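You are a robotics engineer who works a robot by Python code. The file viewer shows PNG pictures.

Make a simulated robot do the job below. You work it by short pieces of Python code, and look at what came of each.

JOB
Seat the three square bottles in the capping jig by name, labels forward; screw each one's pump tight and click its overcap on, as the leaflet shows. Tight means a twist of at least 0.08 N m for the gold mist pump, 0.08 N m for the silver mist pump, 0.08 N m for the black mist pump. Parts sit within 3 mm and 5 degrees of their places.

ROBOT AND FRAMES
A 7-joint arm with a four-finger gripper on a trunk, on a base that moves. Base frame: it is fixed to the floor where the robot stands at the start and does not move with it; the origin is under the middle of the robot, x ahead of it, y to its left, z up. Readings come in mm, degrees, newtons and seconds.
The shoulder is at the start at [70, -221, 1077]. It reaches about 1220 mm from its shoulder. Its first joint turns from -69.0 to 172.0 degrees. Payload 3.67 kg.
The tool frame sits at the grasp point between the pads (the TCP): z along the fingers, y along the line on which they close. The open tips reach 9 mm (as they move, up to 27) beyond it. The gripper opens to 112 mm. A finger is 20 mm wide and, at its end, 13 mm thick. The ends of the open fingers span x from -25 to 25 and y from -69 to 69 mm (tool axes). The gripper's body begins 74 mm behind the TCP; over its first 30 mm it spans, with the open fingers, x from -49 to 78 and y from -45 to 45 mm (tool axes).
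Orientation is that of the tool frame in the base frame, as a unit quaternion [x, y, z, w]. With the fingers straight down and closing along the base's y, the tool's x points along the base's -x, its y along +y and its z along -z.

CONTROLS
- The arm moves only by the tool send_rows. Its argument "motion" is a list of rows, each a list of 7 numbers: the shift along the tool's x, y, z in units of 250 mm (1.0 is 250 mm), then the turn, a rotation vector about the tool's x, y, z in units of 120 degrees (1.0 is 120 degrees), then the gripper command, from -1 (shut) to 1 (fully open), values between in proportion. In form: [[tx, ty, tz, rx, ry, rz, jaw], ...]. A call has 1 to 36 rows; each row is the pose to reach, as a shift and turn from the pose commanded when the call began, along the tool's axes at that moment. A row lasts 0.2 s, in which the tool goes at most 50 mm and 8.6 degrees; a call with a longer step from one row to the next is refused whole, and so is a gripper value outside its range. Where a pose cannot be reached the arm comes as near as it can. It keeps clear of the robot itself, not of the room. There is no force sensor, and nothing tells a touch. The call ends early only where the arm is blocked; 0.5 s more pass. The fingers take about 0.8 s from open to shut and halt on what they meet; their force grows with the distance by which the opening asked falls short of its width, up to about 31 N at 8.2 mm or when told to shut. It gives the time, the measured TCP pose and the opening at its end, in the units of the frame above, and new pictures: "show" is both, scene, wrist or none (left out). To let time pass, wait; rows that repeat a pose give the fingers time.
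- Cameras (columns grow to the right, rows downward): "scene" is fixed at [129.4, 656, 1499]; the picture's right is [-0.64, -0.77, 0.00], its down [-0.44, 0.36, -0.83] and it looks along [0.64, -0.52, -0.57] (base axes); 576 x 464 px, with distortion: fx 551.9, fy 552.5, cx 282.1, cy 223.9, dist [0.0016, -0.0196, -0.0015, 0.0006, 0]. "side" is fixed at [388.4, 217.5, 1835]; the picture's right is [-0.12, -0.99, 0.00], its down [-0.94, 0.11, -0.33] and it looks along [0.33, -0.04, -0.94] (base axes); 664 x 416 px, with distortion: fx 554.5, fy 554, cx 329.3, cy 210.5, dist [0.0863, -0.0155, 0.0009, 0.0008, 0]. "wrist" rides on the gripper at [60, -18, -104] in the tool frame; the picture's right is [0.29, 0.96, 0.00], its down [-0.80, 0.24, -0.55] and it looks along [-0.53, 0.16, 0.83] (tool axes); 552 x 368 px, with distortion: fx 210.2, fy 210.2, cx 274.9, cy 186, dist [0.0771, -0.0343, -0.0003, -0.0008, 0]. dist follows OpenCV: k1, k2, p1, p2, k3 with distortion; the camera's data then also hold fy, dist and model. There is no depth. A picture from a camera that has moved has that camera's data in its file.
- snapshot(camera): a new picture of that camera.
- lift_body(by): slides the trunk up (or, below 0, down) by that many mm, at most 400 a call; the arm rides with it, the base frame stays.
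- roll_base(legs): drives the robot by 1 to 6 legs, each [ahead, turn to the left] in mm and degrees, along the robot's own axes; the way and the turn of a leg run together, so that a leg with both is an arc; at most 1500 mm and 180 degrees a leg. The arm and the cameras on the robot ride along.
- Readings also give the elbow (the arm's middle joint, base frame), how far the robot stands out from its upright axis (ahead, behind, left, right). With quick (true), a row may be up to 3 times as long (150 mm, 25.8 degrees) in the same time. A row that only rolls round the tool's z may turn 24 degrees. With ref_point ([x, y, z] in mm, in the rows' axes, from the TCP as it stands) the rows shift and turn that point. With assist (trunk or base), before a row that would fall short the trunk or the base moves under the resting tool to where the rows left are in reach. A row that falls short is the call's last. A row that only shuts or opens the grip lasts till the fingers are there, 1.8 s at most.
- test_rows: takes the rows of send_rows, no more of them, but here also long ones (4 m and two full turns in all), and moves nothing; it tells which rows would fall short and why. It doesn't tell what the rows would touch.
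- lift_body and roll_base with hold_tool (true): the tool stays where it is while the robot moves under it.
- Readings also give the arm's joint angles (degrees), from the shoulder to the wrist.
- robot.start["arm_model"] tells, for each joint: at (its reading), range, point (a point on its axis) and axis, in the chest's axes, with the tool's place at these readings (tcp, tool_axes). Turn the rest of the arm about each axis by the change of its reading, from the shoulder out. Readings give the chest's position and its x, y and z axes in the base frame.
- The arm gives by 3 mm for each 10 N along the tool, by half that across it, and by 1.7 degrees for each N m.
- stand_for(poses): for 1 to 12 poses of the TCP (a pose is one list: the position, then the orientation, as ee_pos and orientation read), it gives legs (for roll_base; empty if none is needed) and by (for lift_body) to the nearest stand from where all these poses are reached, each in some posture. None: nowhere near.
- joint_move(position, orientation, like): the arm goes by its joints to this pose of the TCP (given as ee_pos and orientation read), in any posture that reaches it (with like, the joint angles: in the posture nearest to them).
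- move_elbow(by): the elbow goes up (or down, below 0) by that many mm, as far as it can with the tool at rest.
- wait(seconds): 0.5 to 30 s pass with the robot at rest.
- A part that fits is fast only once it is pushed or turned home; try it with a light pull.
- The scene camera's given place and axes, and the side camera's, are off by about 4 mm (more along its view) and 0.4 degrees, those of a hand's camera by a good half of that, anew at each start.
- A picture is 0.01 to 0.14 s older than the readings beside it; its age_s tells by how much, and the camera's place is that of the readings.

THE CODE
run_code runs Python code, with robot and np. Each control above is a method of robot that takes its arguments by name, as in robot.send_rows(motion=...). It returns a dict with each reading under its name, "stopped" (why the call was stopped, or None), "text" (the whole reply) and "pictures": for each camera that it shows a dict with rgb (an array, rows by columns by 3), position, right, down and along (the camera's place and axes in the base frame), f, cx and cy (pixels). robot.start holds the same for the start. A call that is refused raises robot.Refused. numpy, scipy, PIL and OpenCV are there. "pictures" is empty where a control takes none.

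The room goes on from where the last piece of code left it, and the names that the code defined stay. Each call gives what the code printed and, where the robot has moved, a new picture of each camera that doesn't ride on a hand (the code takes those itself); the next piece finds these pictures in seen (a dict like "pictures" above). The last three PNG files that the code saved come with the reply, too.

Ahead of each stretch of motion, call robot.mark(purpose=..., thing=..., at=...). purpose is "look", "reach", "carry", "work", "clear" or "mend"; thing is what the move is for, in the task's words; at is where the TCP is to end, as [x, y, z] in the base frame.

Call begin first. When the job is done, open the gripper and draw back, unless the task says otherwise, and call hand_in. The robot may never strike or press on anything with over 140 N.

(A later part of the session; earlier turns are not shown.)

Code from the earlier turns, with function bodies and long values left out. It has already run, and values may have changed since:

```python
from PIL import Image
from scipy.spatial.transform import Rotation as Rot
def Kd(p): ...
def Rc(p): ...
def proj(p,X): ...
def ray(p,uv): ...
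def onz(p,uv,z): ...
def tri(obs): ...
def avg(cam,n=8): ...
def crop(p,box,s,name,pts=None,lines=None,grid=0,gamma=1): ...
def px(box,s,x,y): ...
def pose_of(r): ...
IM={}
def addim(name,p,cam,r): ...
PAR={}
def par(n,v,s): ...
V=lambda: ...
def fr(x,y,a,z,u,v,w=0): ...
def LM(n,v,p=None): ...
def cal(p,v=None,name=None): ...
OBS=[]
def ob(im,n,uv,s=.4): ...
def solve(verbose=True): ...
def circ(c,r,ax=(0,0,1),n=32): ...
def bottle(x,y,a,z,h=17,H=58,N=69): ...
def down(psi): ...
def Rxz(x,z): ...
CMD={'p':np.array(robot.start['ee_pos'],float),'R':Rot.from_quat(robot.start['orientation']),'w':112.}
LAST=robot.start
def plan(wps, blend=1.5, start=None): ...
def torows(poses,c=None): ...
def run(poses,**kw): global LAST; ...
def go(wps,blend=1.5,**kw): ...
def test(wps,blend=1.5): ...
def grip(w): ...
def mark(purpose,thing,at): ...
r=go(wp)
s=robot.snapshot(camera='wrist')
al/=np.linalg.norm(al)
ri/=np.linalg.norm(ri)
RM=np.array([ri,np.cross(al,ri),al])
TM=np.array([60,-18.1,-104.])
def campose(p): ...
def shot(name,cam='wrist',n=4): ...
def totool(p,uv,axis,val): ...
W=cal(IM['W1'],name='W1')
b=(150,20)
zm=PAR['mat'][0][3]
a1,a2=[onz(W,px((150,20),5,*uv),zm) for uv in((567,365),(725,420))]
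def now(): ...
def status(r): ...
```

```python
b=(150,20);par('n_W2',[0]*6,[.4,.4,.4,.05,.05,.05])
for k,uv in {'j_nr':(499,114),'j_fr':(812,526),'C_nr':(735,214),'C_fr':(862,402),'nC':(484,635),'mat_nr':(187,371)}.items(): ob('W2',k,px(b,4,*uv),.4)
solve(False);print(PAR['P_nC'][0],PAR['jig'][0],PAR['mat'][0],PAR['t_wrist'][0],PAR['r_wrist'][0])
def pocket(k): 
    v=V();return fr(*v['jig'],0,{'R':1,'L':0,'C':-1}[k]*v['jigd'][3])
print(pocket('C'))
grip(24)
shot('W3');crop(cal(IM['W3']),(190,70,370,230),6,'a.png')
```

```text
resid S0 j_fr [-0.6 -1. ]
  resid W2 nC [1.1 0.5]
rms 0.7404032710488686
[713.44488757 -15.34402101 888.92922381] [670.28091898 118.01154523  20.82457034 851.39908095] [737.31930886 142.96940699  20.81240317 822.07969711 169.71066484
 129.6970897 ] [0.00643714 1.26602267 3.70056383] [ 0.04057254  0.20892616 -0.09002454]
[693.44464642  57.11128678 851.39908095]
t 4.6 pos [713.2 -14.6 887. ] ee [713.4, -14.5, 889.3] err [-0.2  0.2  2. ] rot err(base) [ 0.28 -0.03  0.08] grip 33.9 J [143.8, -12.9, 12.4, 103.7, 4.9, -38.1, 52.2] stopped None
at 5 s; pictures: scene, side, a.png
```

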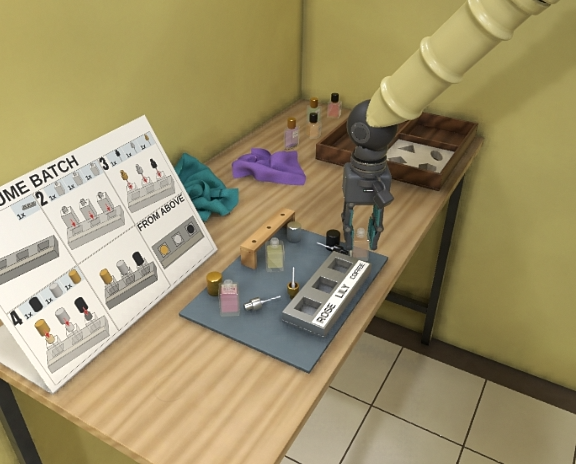

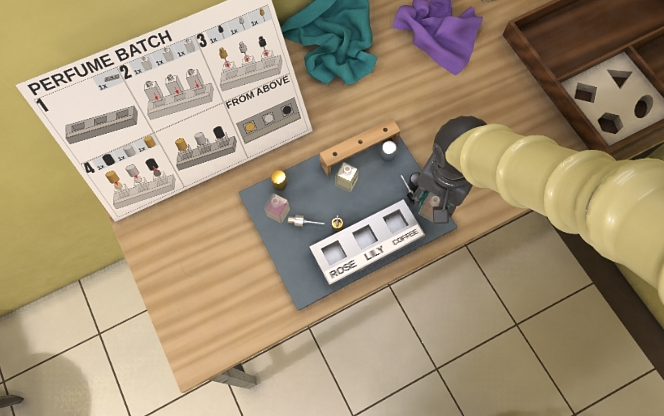

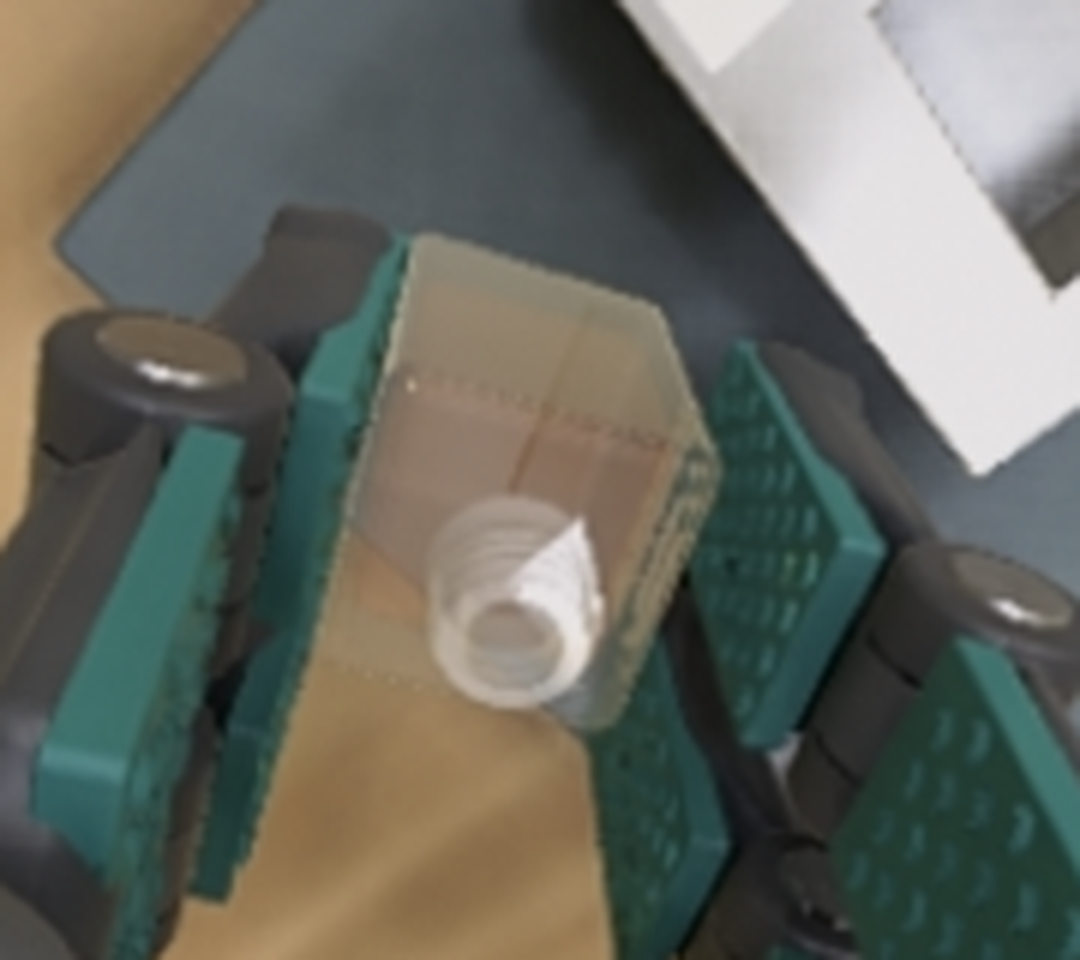

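```python
shot('S3','scene');shot('D3','side')
def side_by(ps,box,s,name,gamma=.7):
    ims=[]
    for p in ps:
        crop(p,box,s,name,gamma=gamma);ims.append(np.array(Image.open(name)))
    Image.fromarray(np.hstack(ims)).save(name)
side_by([IM['S1'],IM['S3']],(305,215,385,275),8,'a.png')
side_by([IM['D1'],IM['D3']],(390,165,455,230),9,'b.png')
```

```text
at 5 s; pictures: a.png, b.png
```

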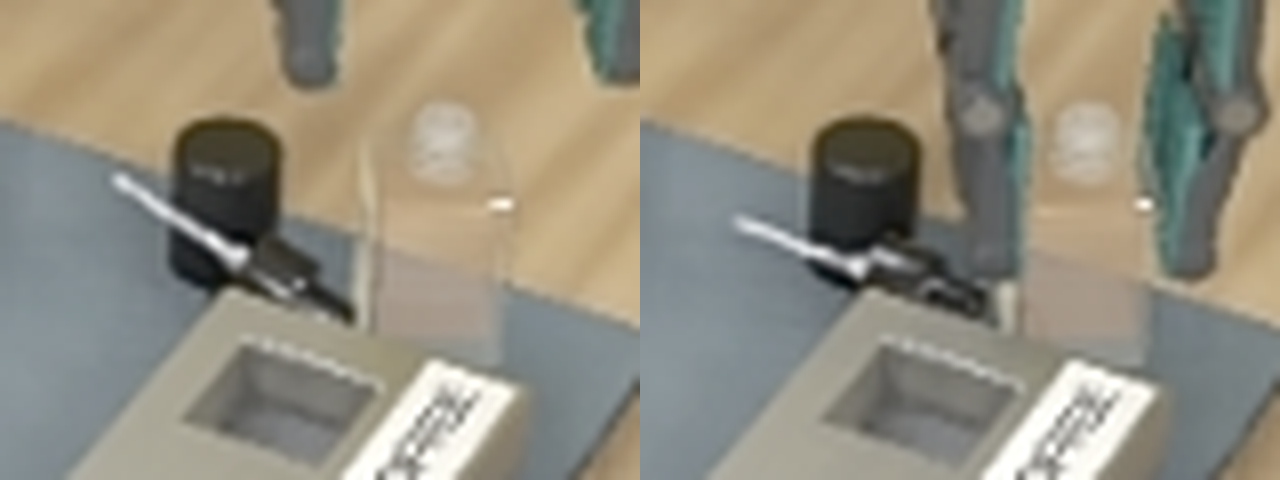

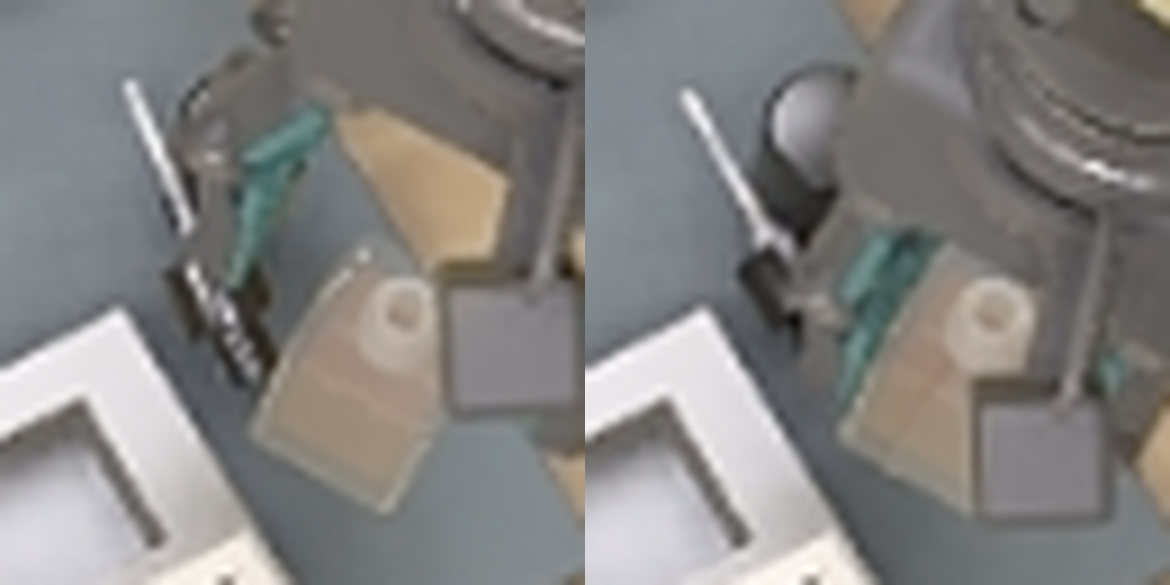

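```python
pc=pocket('C');ja=PAR['jig'][0][2]
mark('carry','COFFEE bottle',[pc[0],pc[1],897])
go([([713.4,-14.8,915],None,None,25),([711,-8,938],down(165),None),([pc[0],pc[1],938],down(262),None),([pc[0],pc[1],924],down(270+ja),None)])
shot('W4');shot('S4','scene');shot('D4','side')
def jiglines():
    v=V();return [np.array([LM(k+'_'+c,v) for c in('fl','fr','nr','nl','fl')]) for k in 'jRLC']
crop(cal(IM['W4']),(0,0,552,368),2,'a.png',lines=jiglines())
crop(cal(IM['W4']),(190,50,370,230),6,'b.png')
crop(cal(IM['S4']),(300,200,390,290),10,'c.png')
```

```text
t 9.3 pos [695.2  56.1 922.9] ee [694.4, 56.5, 921.8] err [ 1.8 -1.  -1.1] rot err(base) [-0.18  0.01  0.14] grip 33.9 J [133.5, 7.8, 42.2, 102.0, -44.4, -52.8, -52.4] stopped None
at 9 s; pictures: scene, side, a.png, b.png, c.png
```

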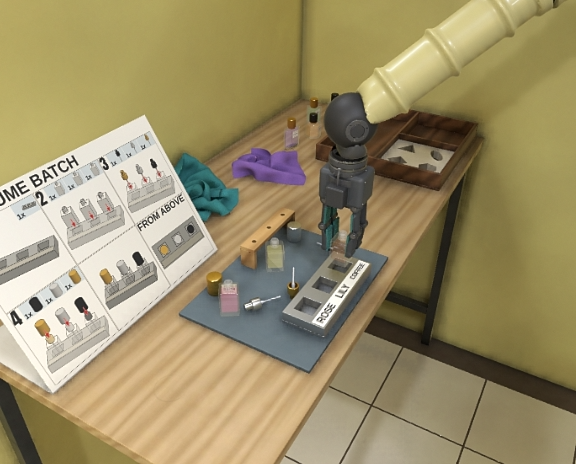

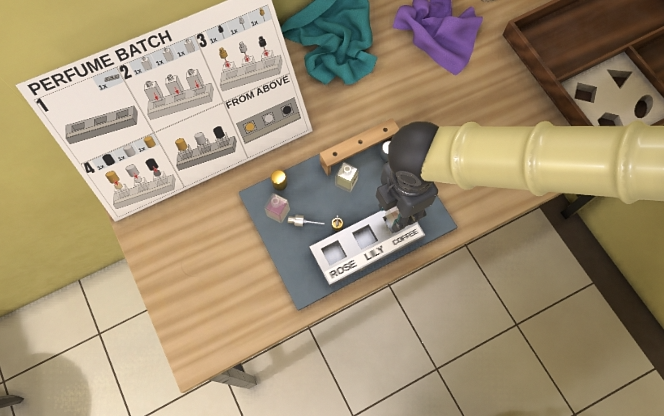

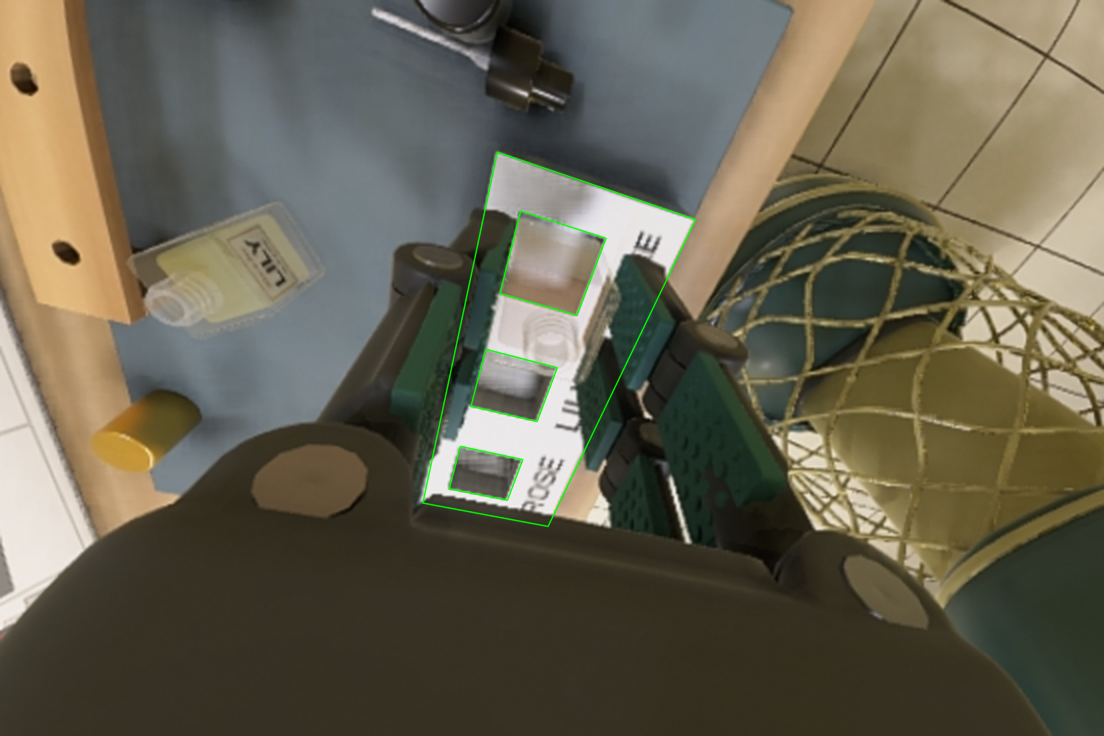

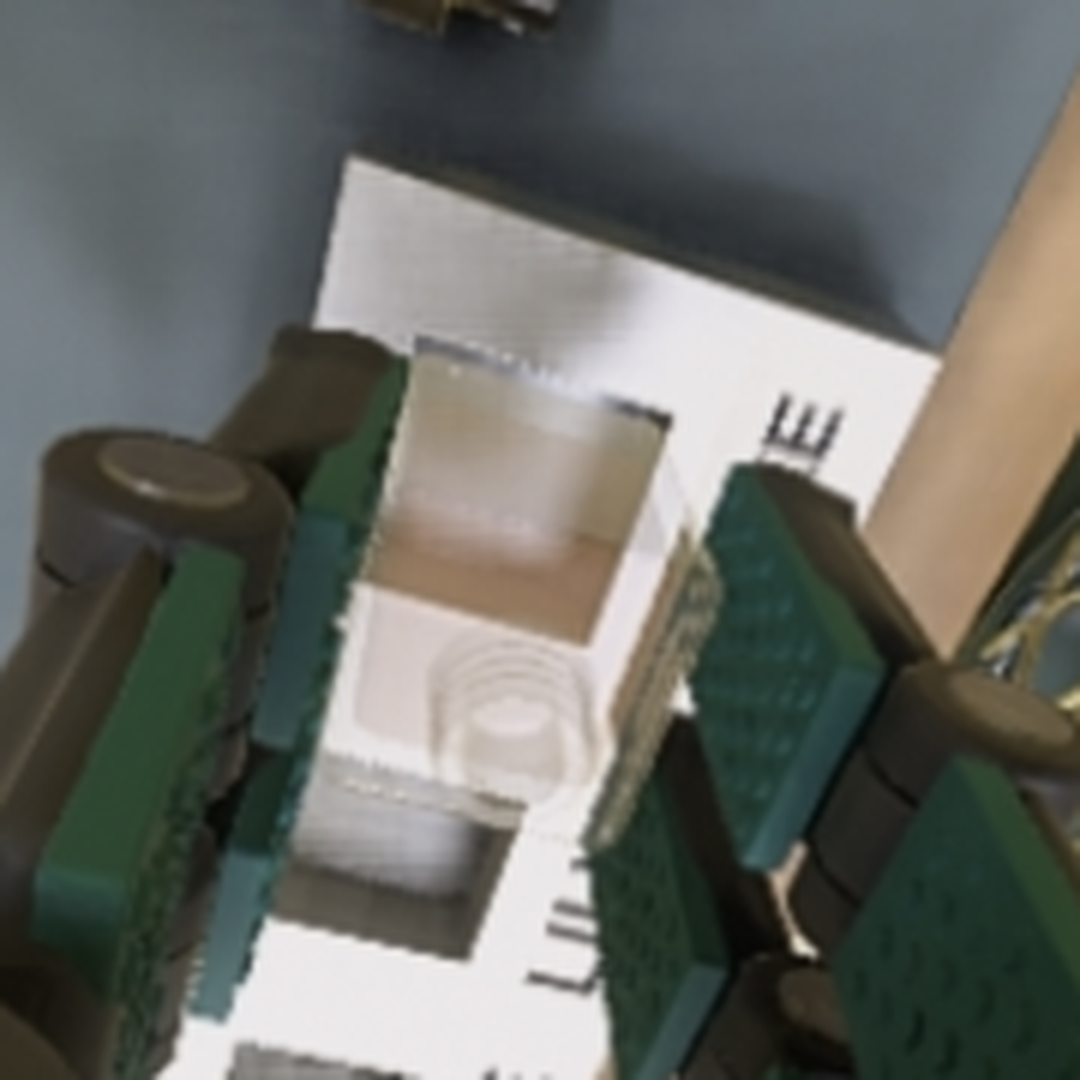

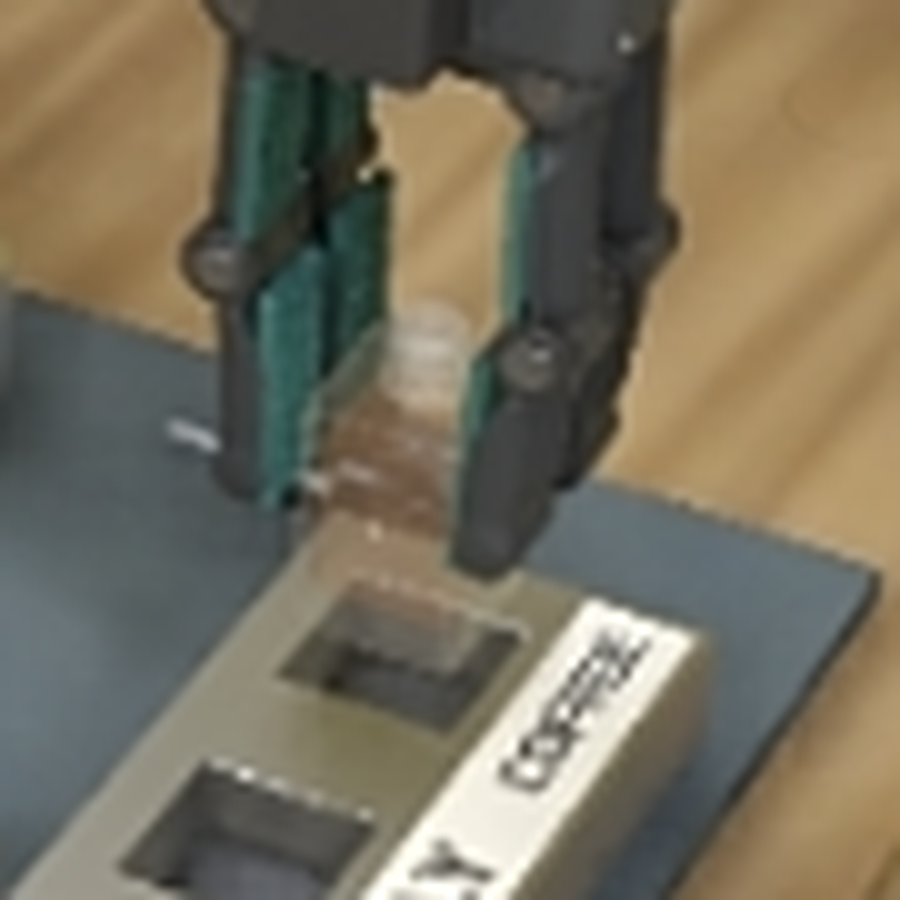

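```python
def newim(n): par('n_'+n,[0]*6,[.6,.6,.6,.08,.08,.08])
newim('W4');b=(190,50)
for k,uv in {'j_fr':(347,152),'j_nr':(944,361),'C_fr':(414,335),'C_nr':(674,414),'C_nl':(588,646),'L_nl':(470,960),'L_nr':(526,803),'R_fr':(233,1041)}.items(): ob('W4',k,px(b,6,*uv),.4)
for k,uv in {'h3':(23,79),'h2':(66,252),'mat_nr':(793,8)}.items(): ob('W4',k,px((0,0),2,*uv),.7)
solve(False);print(PAR['jig'][0],PAR['jigd'][0],PAR['mat'][0],PAR['t_wrist'][0],PAR['r_wrist'][0],PAR['n_W4'][0])
W=cal(IM['W4'],name='W4')
def T2(p,X): return p['tR'].inv().apply(np.array(X)-p['tp'])
for z in(63.5,65):
    print(z,[np.round(totool(W,px(b,6,*uv),2,z),1) for uv in((420,352),(662,425))])
print('pocket in tool',[np.round(totool(W,proj(W,LM('C_'+c,V()))[0],2,W['tp'][2]-PAR['jig'][0][3]),1) for c in('fr','nr','nl','fl')])
print('neck',np.round(totool(cal(IM['W3']),px((190,70),6,515,640),2,-1.9),1))
```

```text
resid D0 h2 [0.2 4.9]
  resid D0 h3 [-6.2  0.5]
  resid S0 h2 [2.5 2.6]
  resid S0 h3 [ -0.2 -12.7]
  resid S0 j_fr [-0.6 -1. ]
  resid W0 h3 [21.2 15. ]
  resid W1 nC [-0.9 -0.4]
  resid W1 h2 [ 1.9 -7.8]
  resid W2 nC [1.4 0.5]
  resid W4 j_fr [-0.2  1. ]
  resid W4 R_fr [ 1.1 -0.4]
  resid W4 h3 [ 0.7 -3.5]
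  resid W4 h2 [ -4.3 -71.5]
rms 7.765195525835725
[670.45300288 118.36300809  20.83740476 851.46479848] [100.05757091  49.09577542  31.00659651  65.32352328  17.87655158] [737.36265078 143.21239598  20.84598768 822.53376741 170.0065036
 129.74710044] [0.22163068 0.97230486 3.12527895] [-0.15668926  0.20421173 -0.16027159] [-0.0121789  -0.56922579 -0.14551098  0.04262919  0.01234426 -0.13961844]
63.5 [array([ 16.1, -16.1,  63.5]), array([16.5, 16.2, 63.5])]
65 [array([ 15.7, -16.1,  65. ]), array([16.1, 16.5, 65. ])]
pocket in tool [array([ 16.1, -16.9,  71.4]), array([16. , 18.8, 71.4]), array([-19.8,  18.8,  71.4]), array([-19.7, -17. ,  71.4])]
neck [-0.1  0.9 -1.9]
at 9 s; pictures: none, as the robot has not moved
```

```python
OBS[:]=[o for o in OBS if not(o[0]=='W4' and o[1] in('h2','h3'))]
for k,uv in {'h2':(23,79),'h1':(66,252)}.items(): ob('W4',k,px((0,0),2,*uv),.7)
solve(False);print(PAR['jig'][0],PAR['jigd'][0],PAR['mat'][0],PAR['t_wrist'][0],PAR['r_wrist'][0],PAR['n_W4'][0])
W=cal(IM['W4'],name='W4')
e=[totool(W,px(b,6,*uv),2,64) for uv in((420,352),(662,425))]
q=[totool(W,proj(W,LM('C_'+c,V()))[0],2,W['tp'][2]-PAR['jig'][0][3]) for c in('fr','nr','nl','fl')]
print(np.round(e,1),np.round(q,1))
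d=np.array([np.mean(q,0)[0]-(np.mean(e,0)[0]-16.4),np.mean(q,0)[1]-np.mean(e,0)[1],0]);print(d)
dw=CMD['R'].apply(d);print(dw)
p1=CMD['p']+dw
go([(p1+[0,0,-2],None,None,5),(p1+[0,0,-12],None,None,4)])
shot('W5');crop(cal(IM['W5']),(190,50,370,230),6,'b.png')
```

```text
resid S0 j_fr [-0.6 -1. ]
  resid W2 nC [1.2 0.5]
rms 0.7551863758540502
[670.51900679 118.2262305   20.80282059 851.05129844] [99.89256663 49.04033105 30.97437226 65.2027587  17.85165849] [737.5463286  143.06754394  20.79061497 821.85075526 169.92674182
 129.80953898] [0.20265999 1.22149087 3.83201635] [ 0.02051571  0.1892494  -0.11481592] [-0.1679573  -0.17844017 -0.25500486  0.01249722 -0.01205008  0.03651518]
[[ 15.8 -16.   64. ]
 [ 16.2  16.3  64. ]] [[ 16.1 -16.9  71.8]
 [ 16.   18.8  71.8]
 [-19.7  18.8  71.8]
 [-19.7 -17.   71.8]]
[-1.41897762  0.78883919  0.        ]
[-1.24176457  1.04584201  0.        ]
t 10.7 pos [693.   59.6 909.5] ee [693.5, 58.7, 911.2] err [ 0.8  1.4 -2.5] rot err(base) [-0.07  0.04 -0.04] grip 33.9 J [132.9, 7.3, 41.7, 102.2, -44.8, -51.7, -51.8] stopped None
at 11 s; pictures: scene, side, b.png
```

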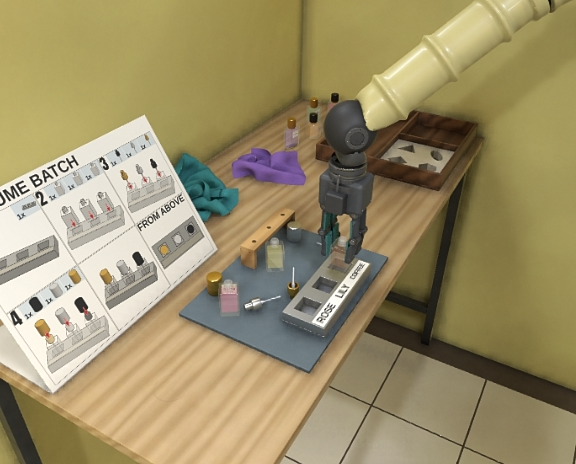

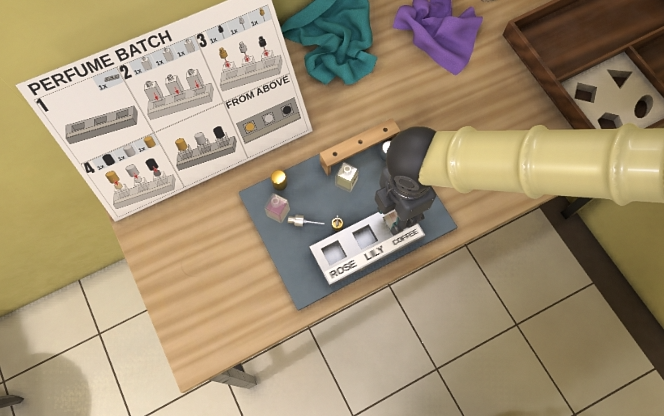

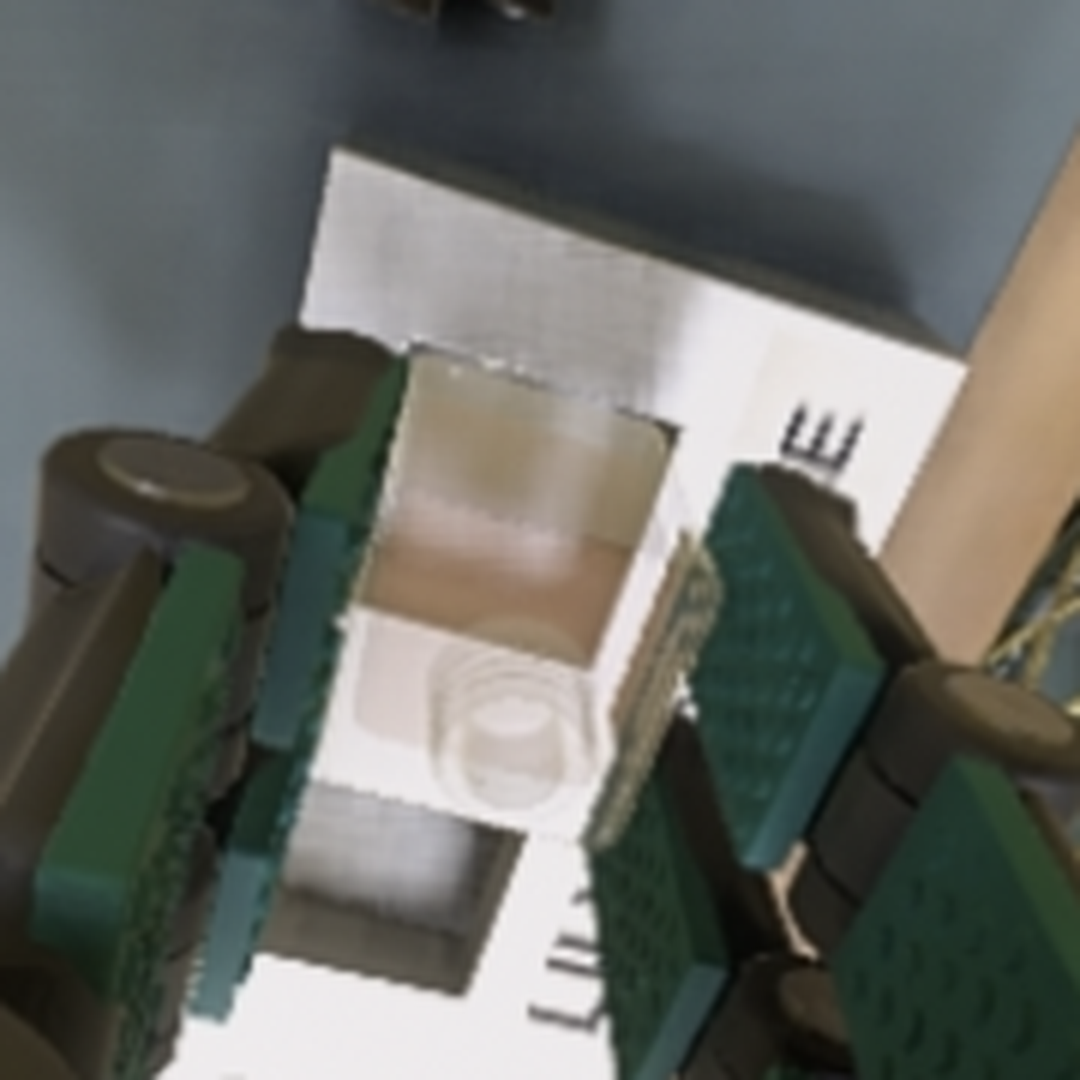

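```python
def onvert(p,uv,xy):
    v=ray(p,uv);o=p['position'];t=(np.array(xy[:2])-o[:2])@v[:2]/(v[:2]@v[:2]);return o+t*v
W=cal(IM['W1'],name='W1');print(onvert(W,px((150,20),5,1108,220),LM('C_fl',V())),LM('C_fl',V()))
Sc=cal(IM['S0']);print(onvert(Sc,px((275,245),10,290,612),LM('R_fr',V())),onvert(Sc,px((275,245),10,452,400),LM('L_fr',V())),LM('R_fr',V()))
W=cal(IM['W0'],name='W0');print(onvert(W,px((300,115),5,757,285),LM('R_fl',V())),LM('R_fl',V()))
```

```text
[703.25131235  80.77167193 826.9427925 ] [704.02376787  80.30210378 851.05129844]
[669.75608523 168.13492484 828.02838284] [693.32101543 107.64799235 829.21837365] [670.38999897 168.83049672 851.05129844]
[656.31073063 202.56994827 831.24504822] [657.70985948 202.20624997 851.05129844]
at 11 s; pictures: none, as the robot has not moved
```

```python
go([(CMD['p']*[1,1,0]+[0.3,-0.2,891.5],None,None,7)])
shot('W6');crop(cal(IM['W6']),(190,50,370,230),5,'b.png')
v=V();zr=np.mean([v['P_h%d'%i][2] for i in(1,2,3)]);print(zr,v['P_h1'],v['P_h2'],v['P_h3'],v['P_nL'])
u=np.array([np.cos(np.radians(20.8)),np.sin(np.radians(20.8)),0]);w_=np.array([-u[1],u[0],0])
W=cal(IM['W1'],name='W1')
for uv in((609,785),(651,900),(60,1072)): X=onz(W,px((390,0),5,*uv),zr);print(np.round(X,1),(X-v['P_nL'])@u,(X-v['P_nL'])@w_)
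a1,a2=[onz(W,px((390,0),5,*uv),v['mat'][3]) for uv in((222,574),(120,722))];print(a1,a2,np.linalg.norm(a2-a1),np.degrees(np.arctan2(*(a2-a1)[1::-1])))
crop(cal(IM['W4'],name='W4'),(0,70,180,190),6,'a.png',lines=bottle(*v['P_nL'][:2],-125.5,v['mat'][3],h=16.7,H=52,N=67.5))
```

```text
t 11.9 pos [693.7  58.  895.8] ee [692.5, 57.9, 896.2] err [1.2 0.1 4.3] rot err(base) [-0.1   0.14 -0.07] grip 33.9 J [132.0, 6.8, 40.9, 102.2, -45.2, -50.5, -51.6] stopped None
870.5523861095359 [835.16059374 154.02980062 870.69596701] [854.81364045 102.40977472 870.54085667] [874.41132595  50.5153878  870.42033465] [792.73755895 136.57086462 890.96359042]
[811.4 171.1 870.6] 29.71747701673578 25.638095547151703
[841.5 183.4 870.6] 62.234124477931026 26.49087866107317
[847.8  79.6 870.6] 31.289365679894363 -72.82578938805125
[772.84180175 135.73710422 821.85075526] [799.19043192 116.7172722  821.85075526] 32.49622011809678 -35.82373934225049
at 12 s; pictures: scene, side, b.png, a.png
```

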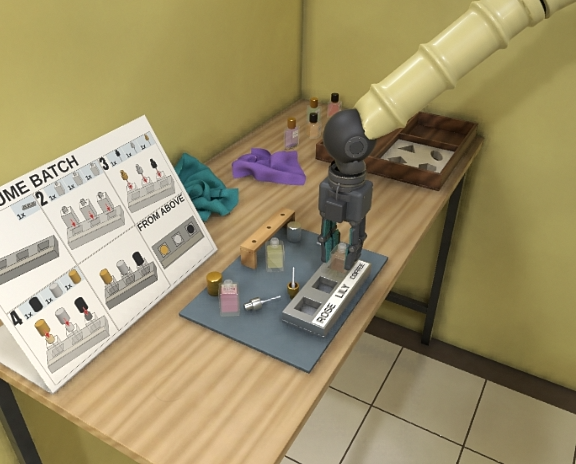

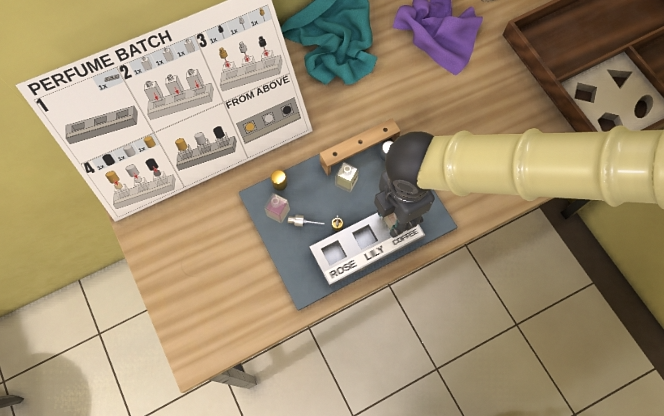

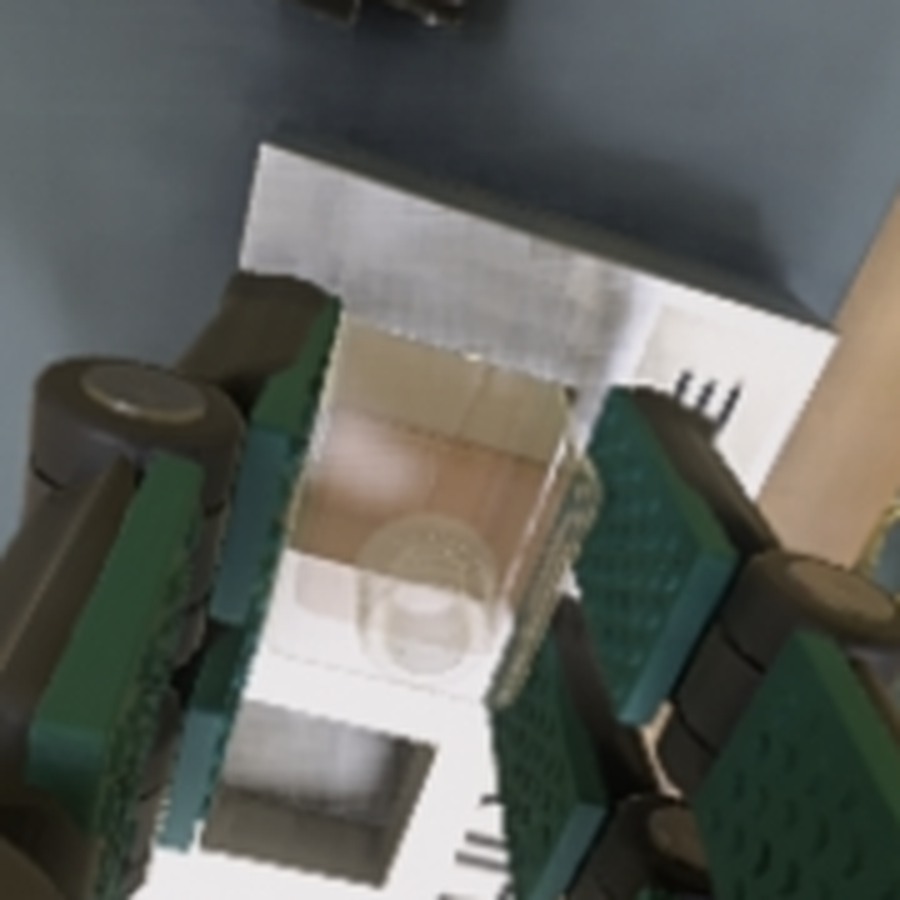

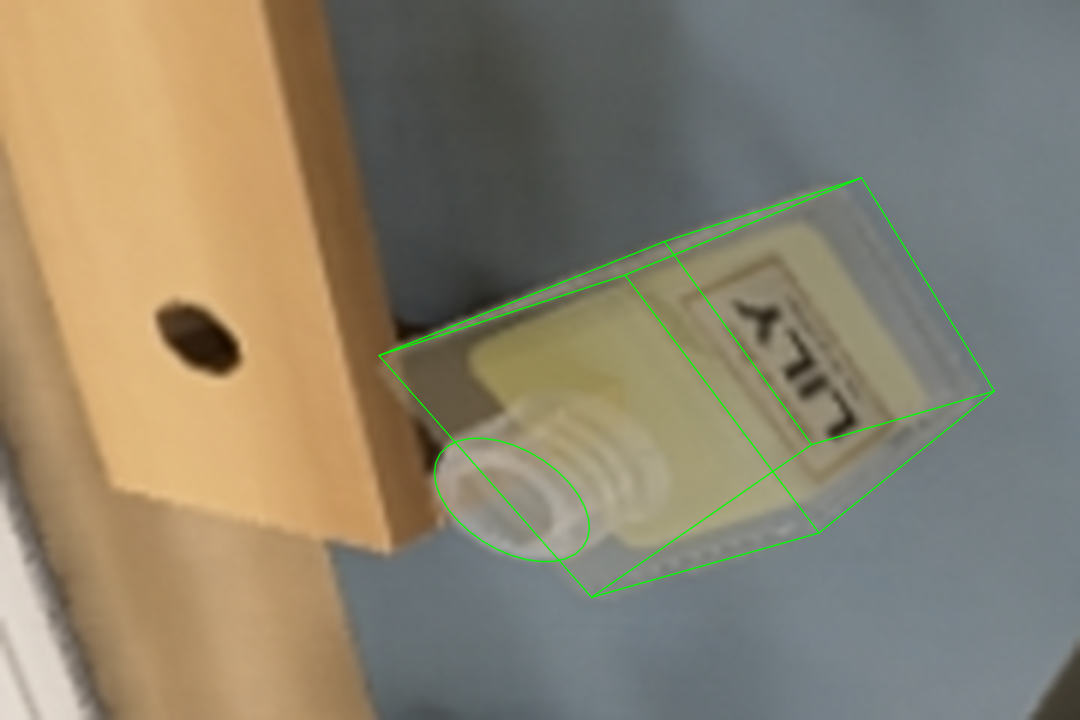

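```python
def uvec(a): return np.array([np.cos(np.radians(a)),np.sin(np.radians(a)),0])
Z=np.array([0,0,1.])
def at(p,z): return np.array([p[0],p[1],z],float)
mark('clear','COFFEE bottle',at(CMD['p'],935))
go([(at(CMD['p'],894.5),None,46,5)],blend=1)
gL=at(v['P_nL'],885)+15*uvec(234.3)
mark('reach','LILY bottle',gL)
go([(at(CMD['p'],938),None,None,25),(at(gL,938),down(234.3),43),(at(gL,905),None,None,20),(gL,None,None,10)])
shot('W7');crop(cal(IM['W7']),(150,20,400,260),4,'a.png',lines=bottle(*v['P_nL'][:2],-125.7,v['mat'][3],h=16.7,H=52,N=67.5))
shot('S7','scene');crop(IM['S7'],(235,190,385,300),7,'b.png')
```

```text
t 12.8 pos [695.1  56.8 893.1] ee [694.5, 59.7, 894.5] err [ 2.6 -1.2 -1.4] rot err(base) [ 0.24 -0.21 -0.02] grip 45.3 J [132.0, 6.9, 40.8, 102.6, -45.5, -49.7, -51.5] stopped None
t 15.8 pos [784.8 122.9 885.1] ee [784.4, 125.4, 885.0] err [ 0.8 -1.5  0.1] rot err(base) [-0.05  0.02  0.11] grip 43.4 J [129.0, -6.7, 33.0, 83.6, -27.5, -51.9, -10.0] stopped None
at 16 s; pictures: scene, side, a.png, b.png
```

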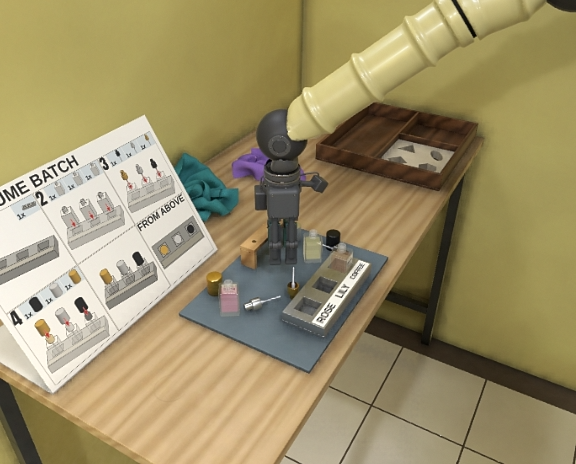

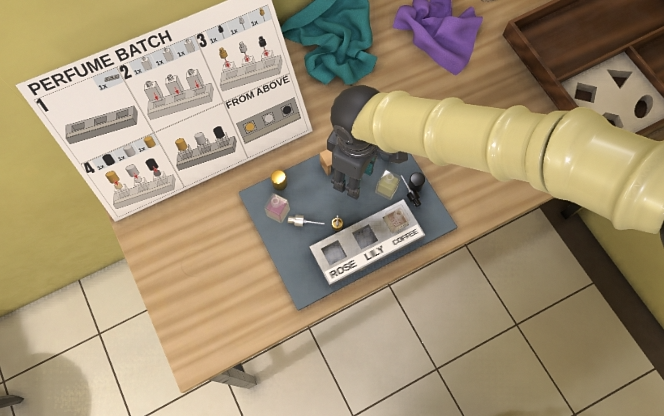

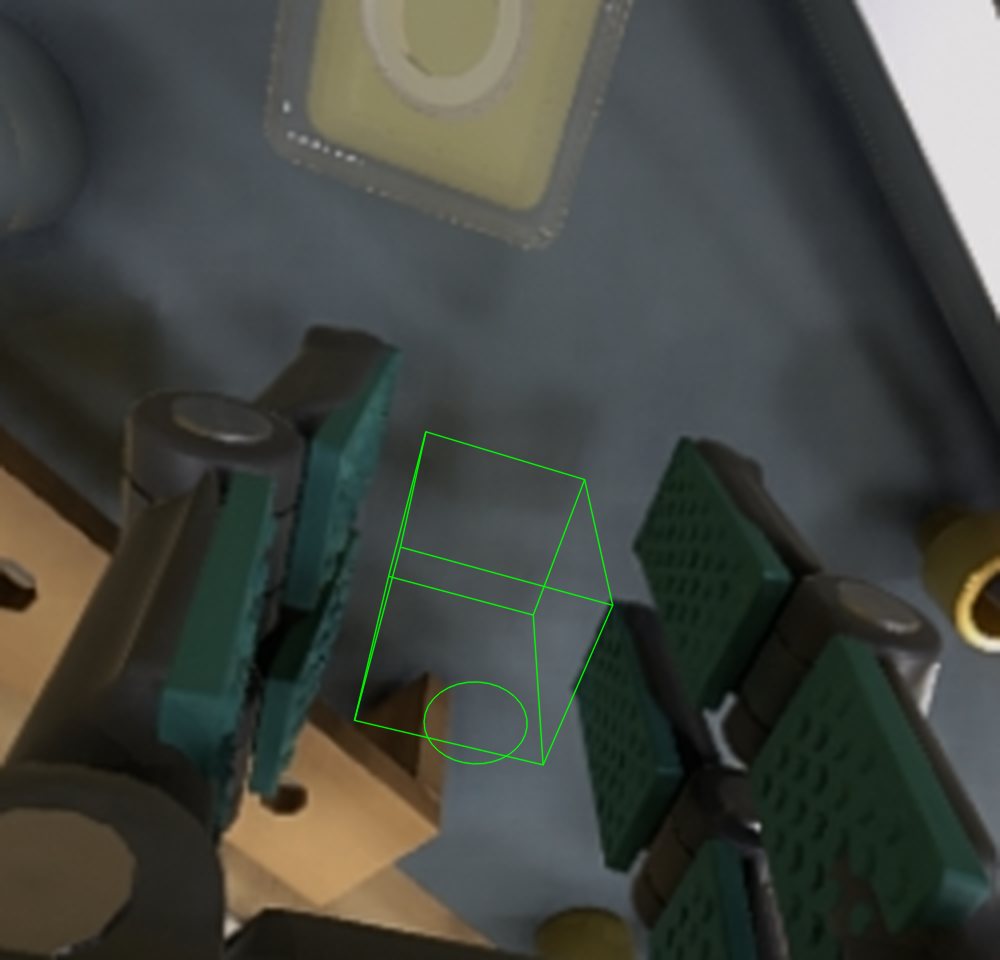

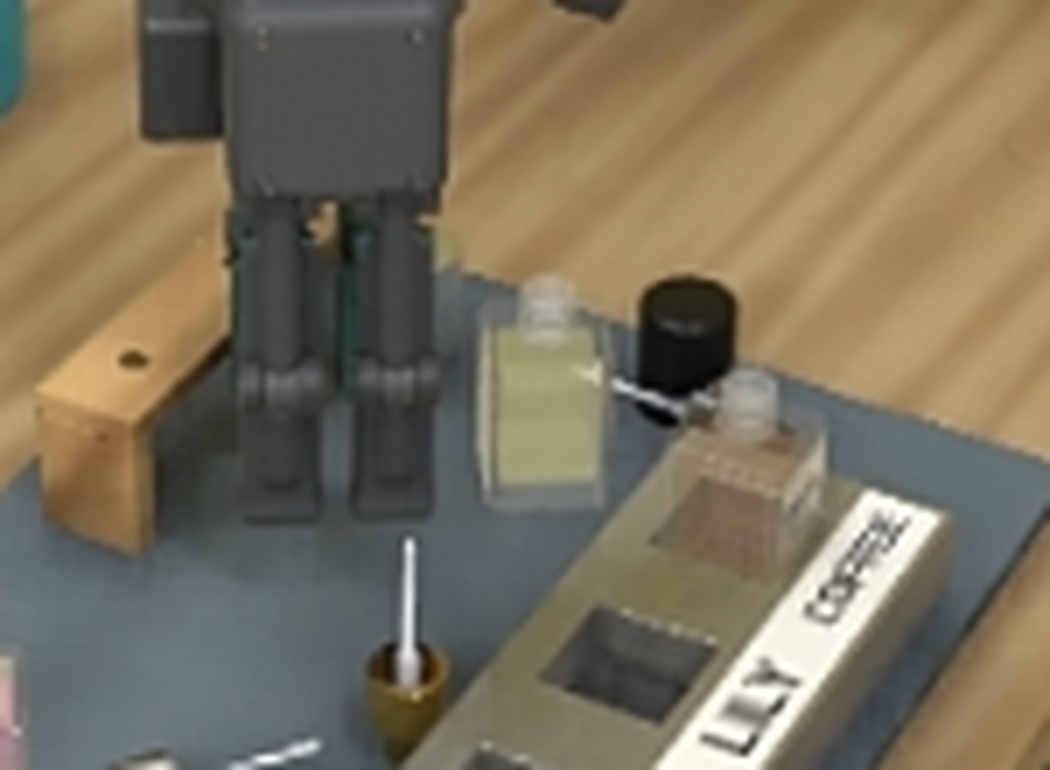

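```python
shot('D7','side')
crop(IM['W7'],(0,0,552,368),2,'a.png')
side_by([IM['D0'],IM['D7']],(255,115,455,290),3,'b.png',gamma=1)
crop(IM['D7'],(360,155,440,225),12,'c.png',gamma=.8)
```

```text
at 16 s; pictures: a.png, b.png, c.png
```

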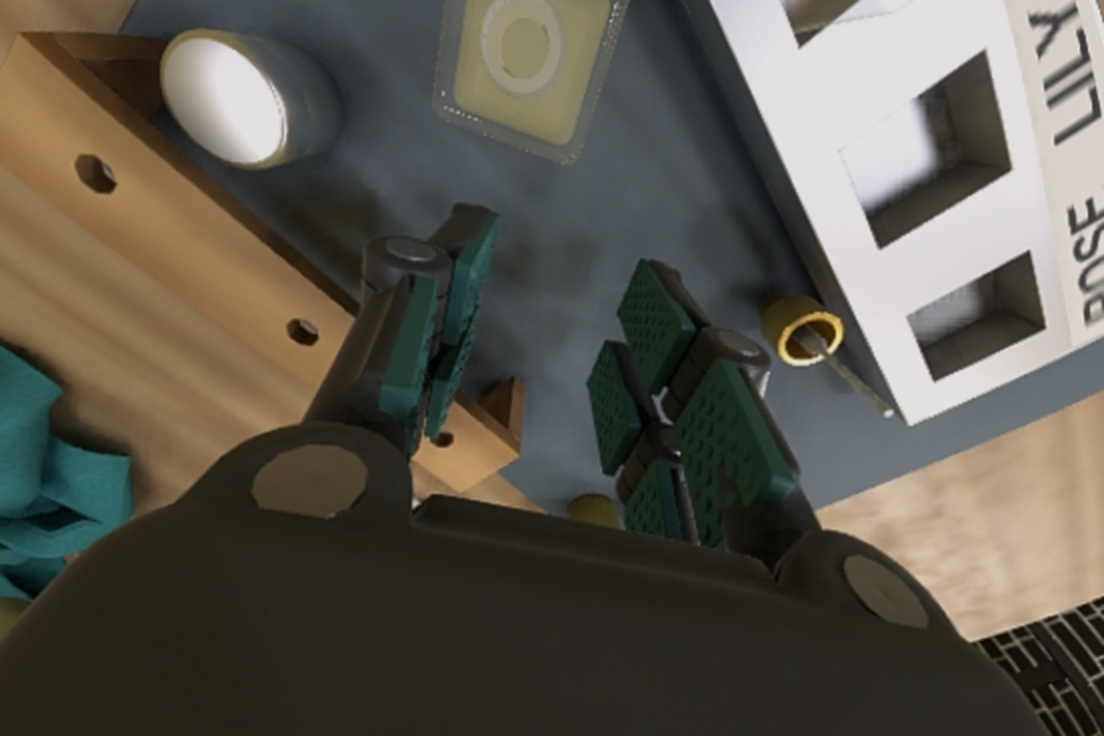

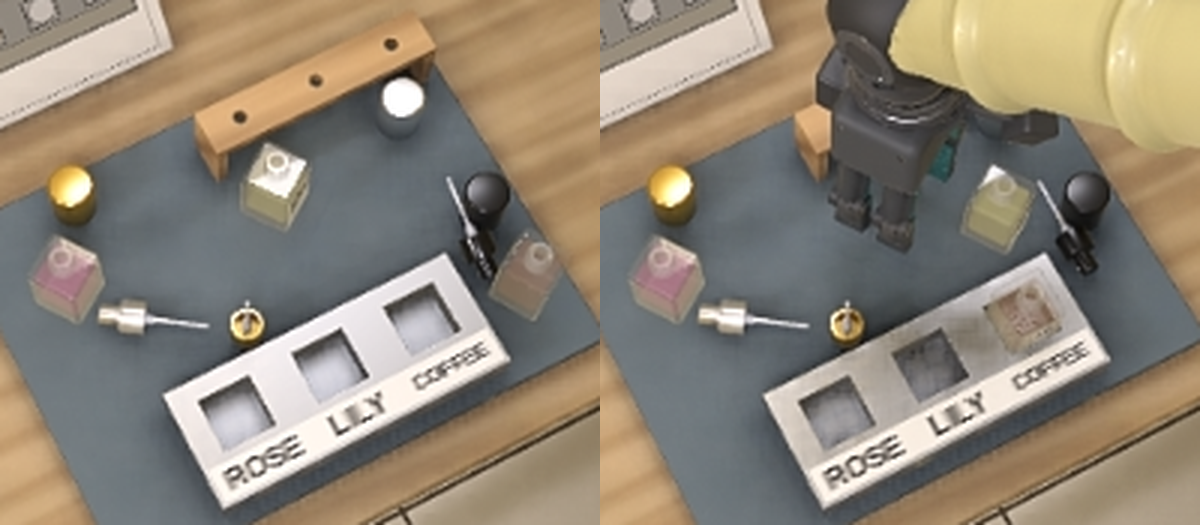

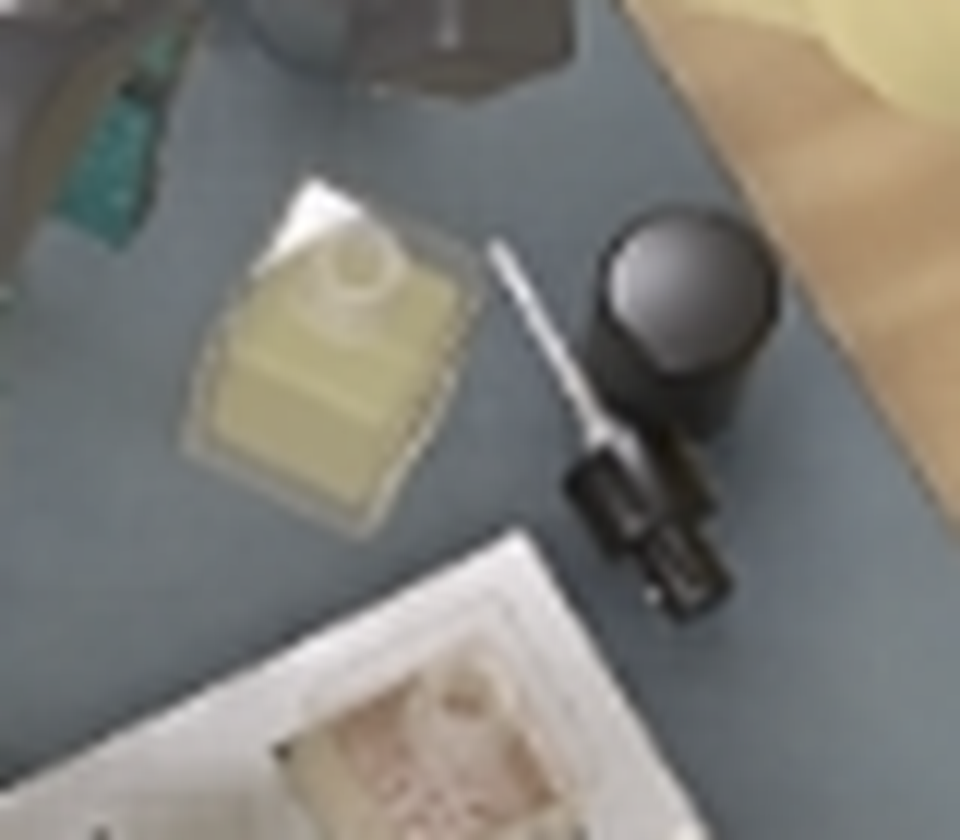

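```python
newim('W7')
for k,uv in {'h3':(96,173),'h2':(303,332),'h1':(443,438),'j_fl':(910,426),'R_fl':(934,382),'R_nl':(1047,328),'R_nr':(1030,249),'R_fr':(906,317),'L_fl':(878,249),'L_nl':(1012,171),'L_nr':(986,47),'C_fl':(800,49)}.items(): ob('W7',k,px((0,0),2,*uv),.7)
solve(False);v=V();print(v['jig'],v['mat'],v['t_wrist'],v['r_wrist'],v['n_W7'])
W=cal(IM['W7'],name='W7');zm=v['mat'][3]
X,r_=tri([(W,px((0,0),2,521,45)),(cal(IM['D7']),px((360,155),12,352,258)),(cal(IM['S7']),px((235,190),7,547,286))]);print(X,r_)
a1,a2=[onz(W,px((150,20),4,*uv),zm+52) for uv in((300,168),(515,246))];print(a1,a2,np.degrees(np.arctan2(*(a2-a1)[1::-1])))
a1,a2=[onz(W,px((150,20),4,*uv),zm+52) for uv in((565,215),(634,0))];print(a1,a2,np.degrees(np.arctan2(*(a2-a1)[1::-1])))
nL=X
L=bottle(*X[:2],-125,zm,h=16.7,H=52,N=68)
crop(W,(190,0,340,100),7,'a.png',lines=L);crop(cal(IM['S7']),(285,215,345,275),12,'b.png',lines=L)
```

```text
resid S0 j_fr [-0.6 -1. ]
  resid W1 nC [-1.  -0.4]
  resid W2 nC [1.1 0.5]
rms 0.7498535409334726
[670.75403726 118.0638478   20.77491683 851.26067957] [737.77519062 142.85542183  20.758863   822.05272359 169.76106918
 129.72117333] [0.30423853 1.20105532 4.05144483] [ 0.0014394   0.17131663 -0.09569649] [-0.3719493   0.34141767 -0.91241911 -0.00485374  0.00132345  0.03905373]
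[768.08530556  60.9573991  891.45019161] [array([0.2, 2.5]), array([ 0.3, -0. ]), array([0.1, 0. ])]
[788.47684867  66.76539156 874.05272359] [767.95898715  81.64811853 874.05272359] 144.0445699818707
[761.49507966  80.50367593 874.05272359] [749.60022111  64.56285963 874.05272359] -126.72988769330809
at 16 s; pictures: a.png, b.png
```

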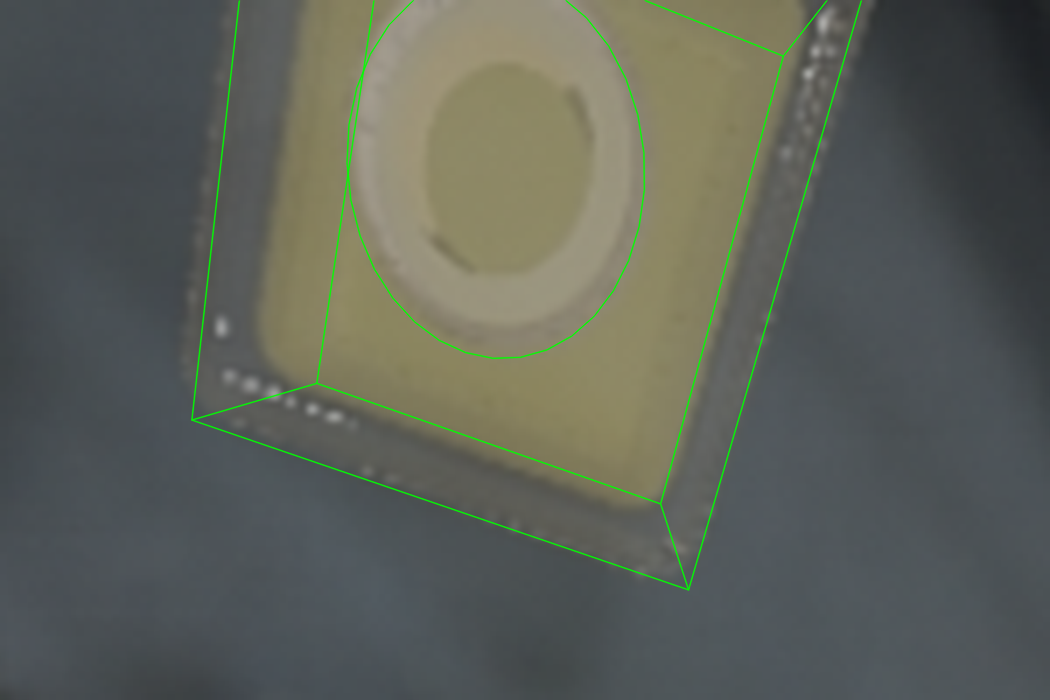

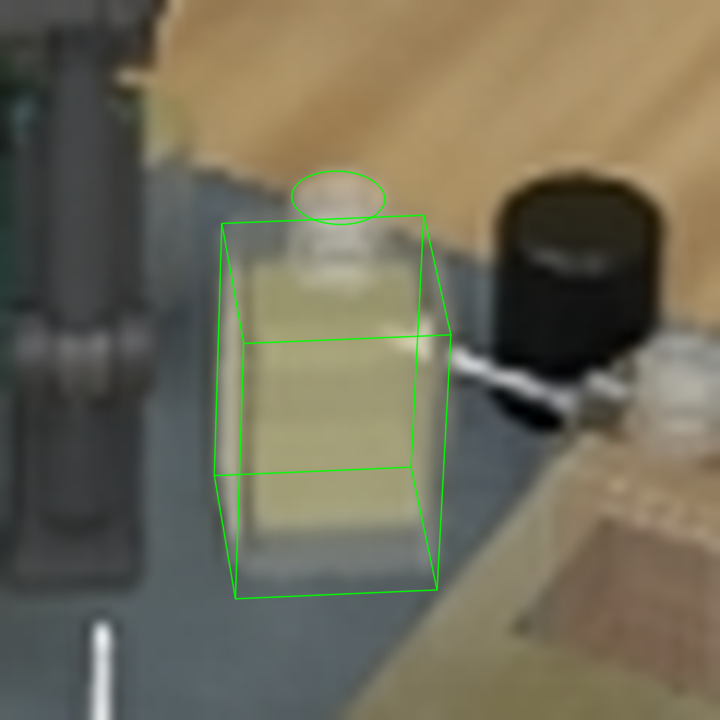

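```python
gL=np.array([768.0,61.1,885])
mark('reach','LILY bottle',gL)
go([(at(CMD['p'],928),None,48,25),(at(gL,928),down(234),48),(at(gL,905),None,None,20),(gL,None,None,12)])
shot('W8');crop(cal(IM['W8']),(150,20,400,260),4,'a.png',lines=bottle(*gL[:2],-126,v['mat'][3],h=17,H=52,N=68))
```

```text
t 17.7 pos [768.4  60.5 884.7] ee [768.0, 62.8, 884.3] err [ 0.4 -0.6 -0.3] rot err(base) [-0.07  0.12 -0.15] grip 48.1 J [131.8, -1.9, 30.9, 90.9, -29.1, -48.7, -10.8] stopped None
at 18 s; pictures: scene, side, a.png
```

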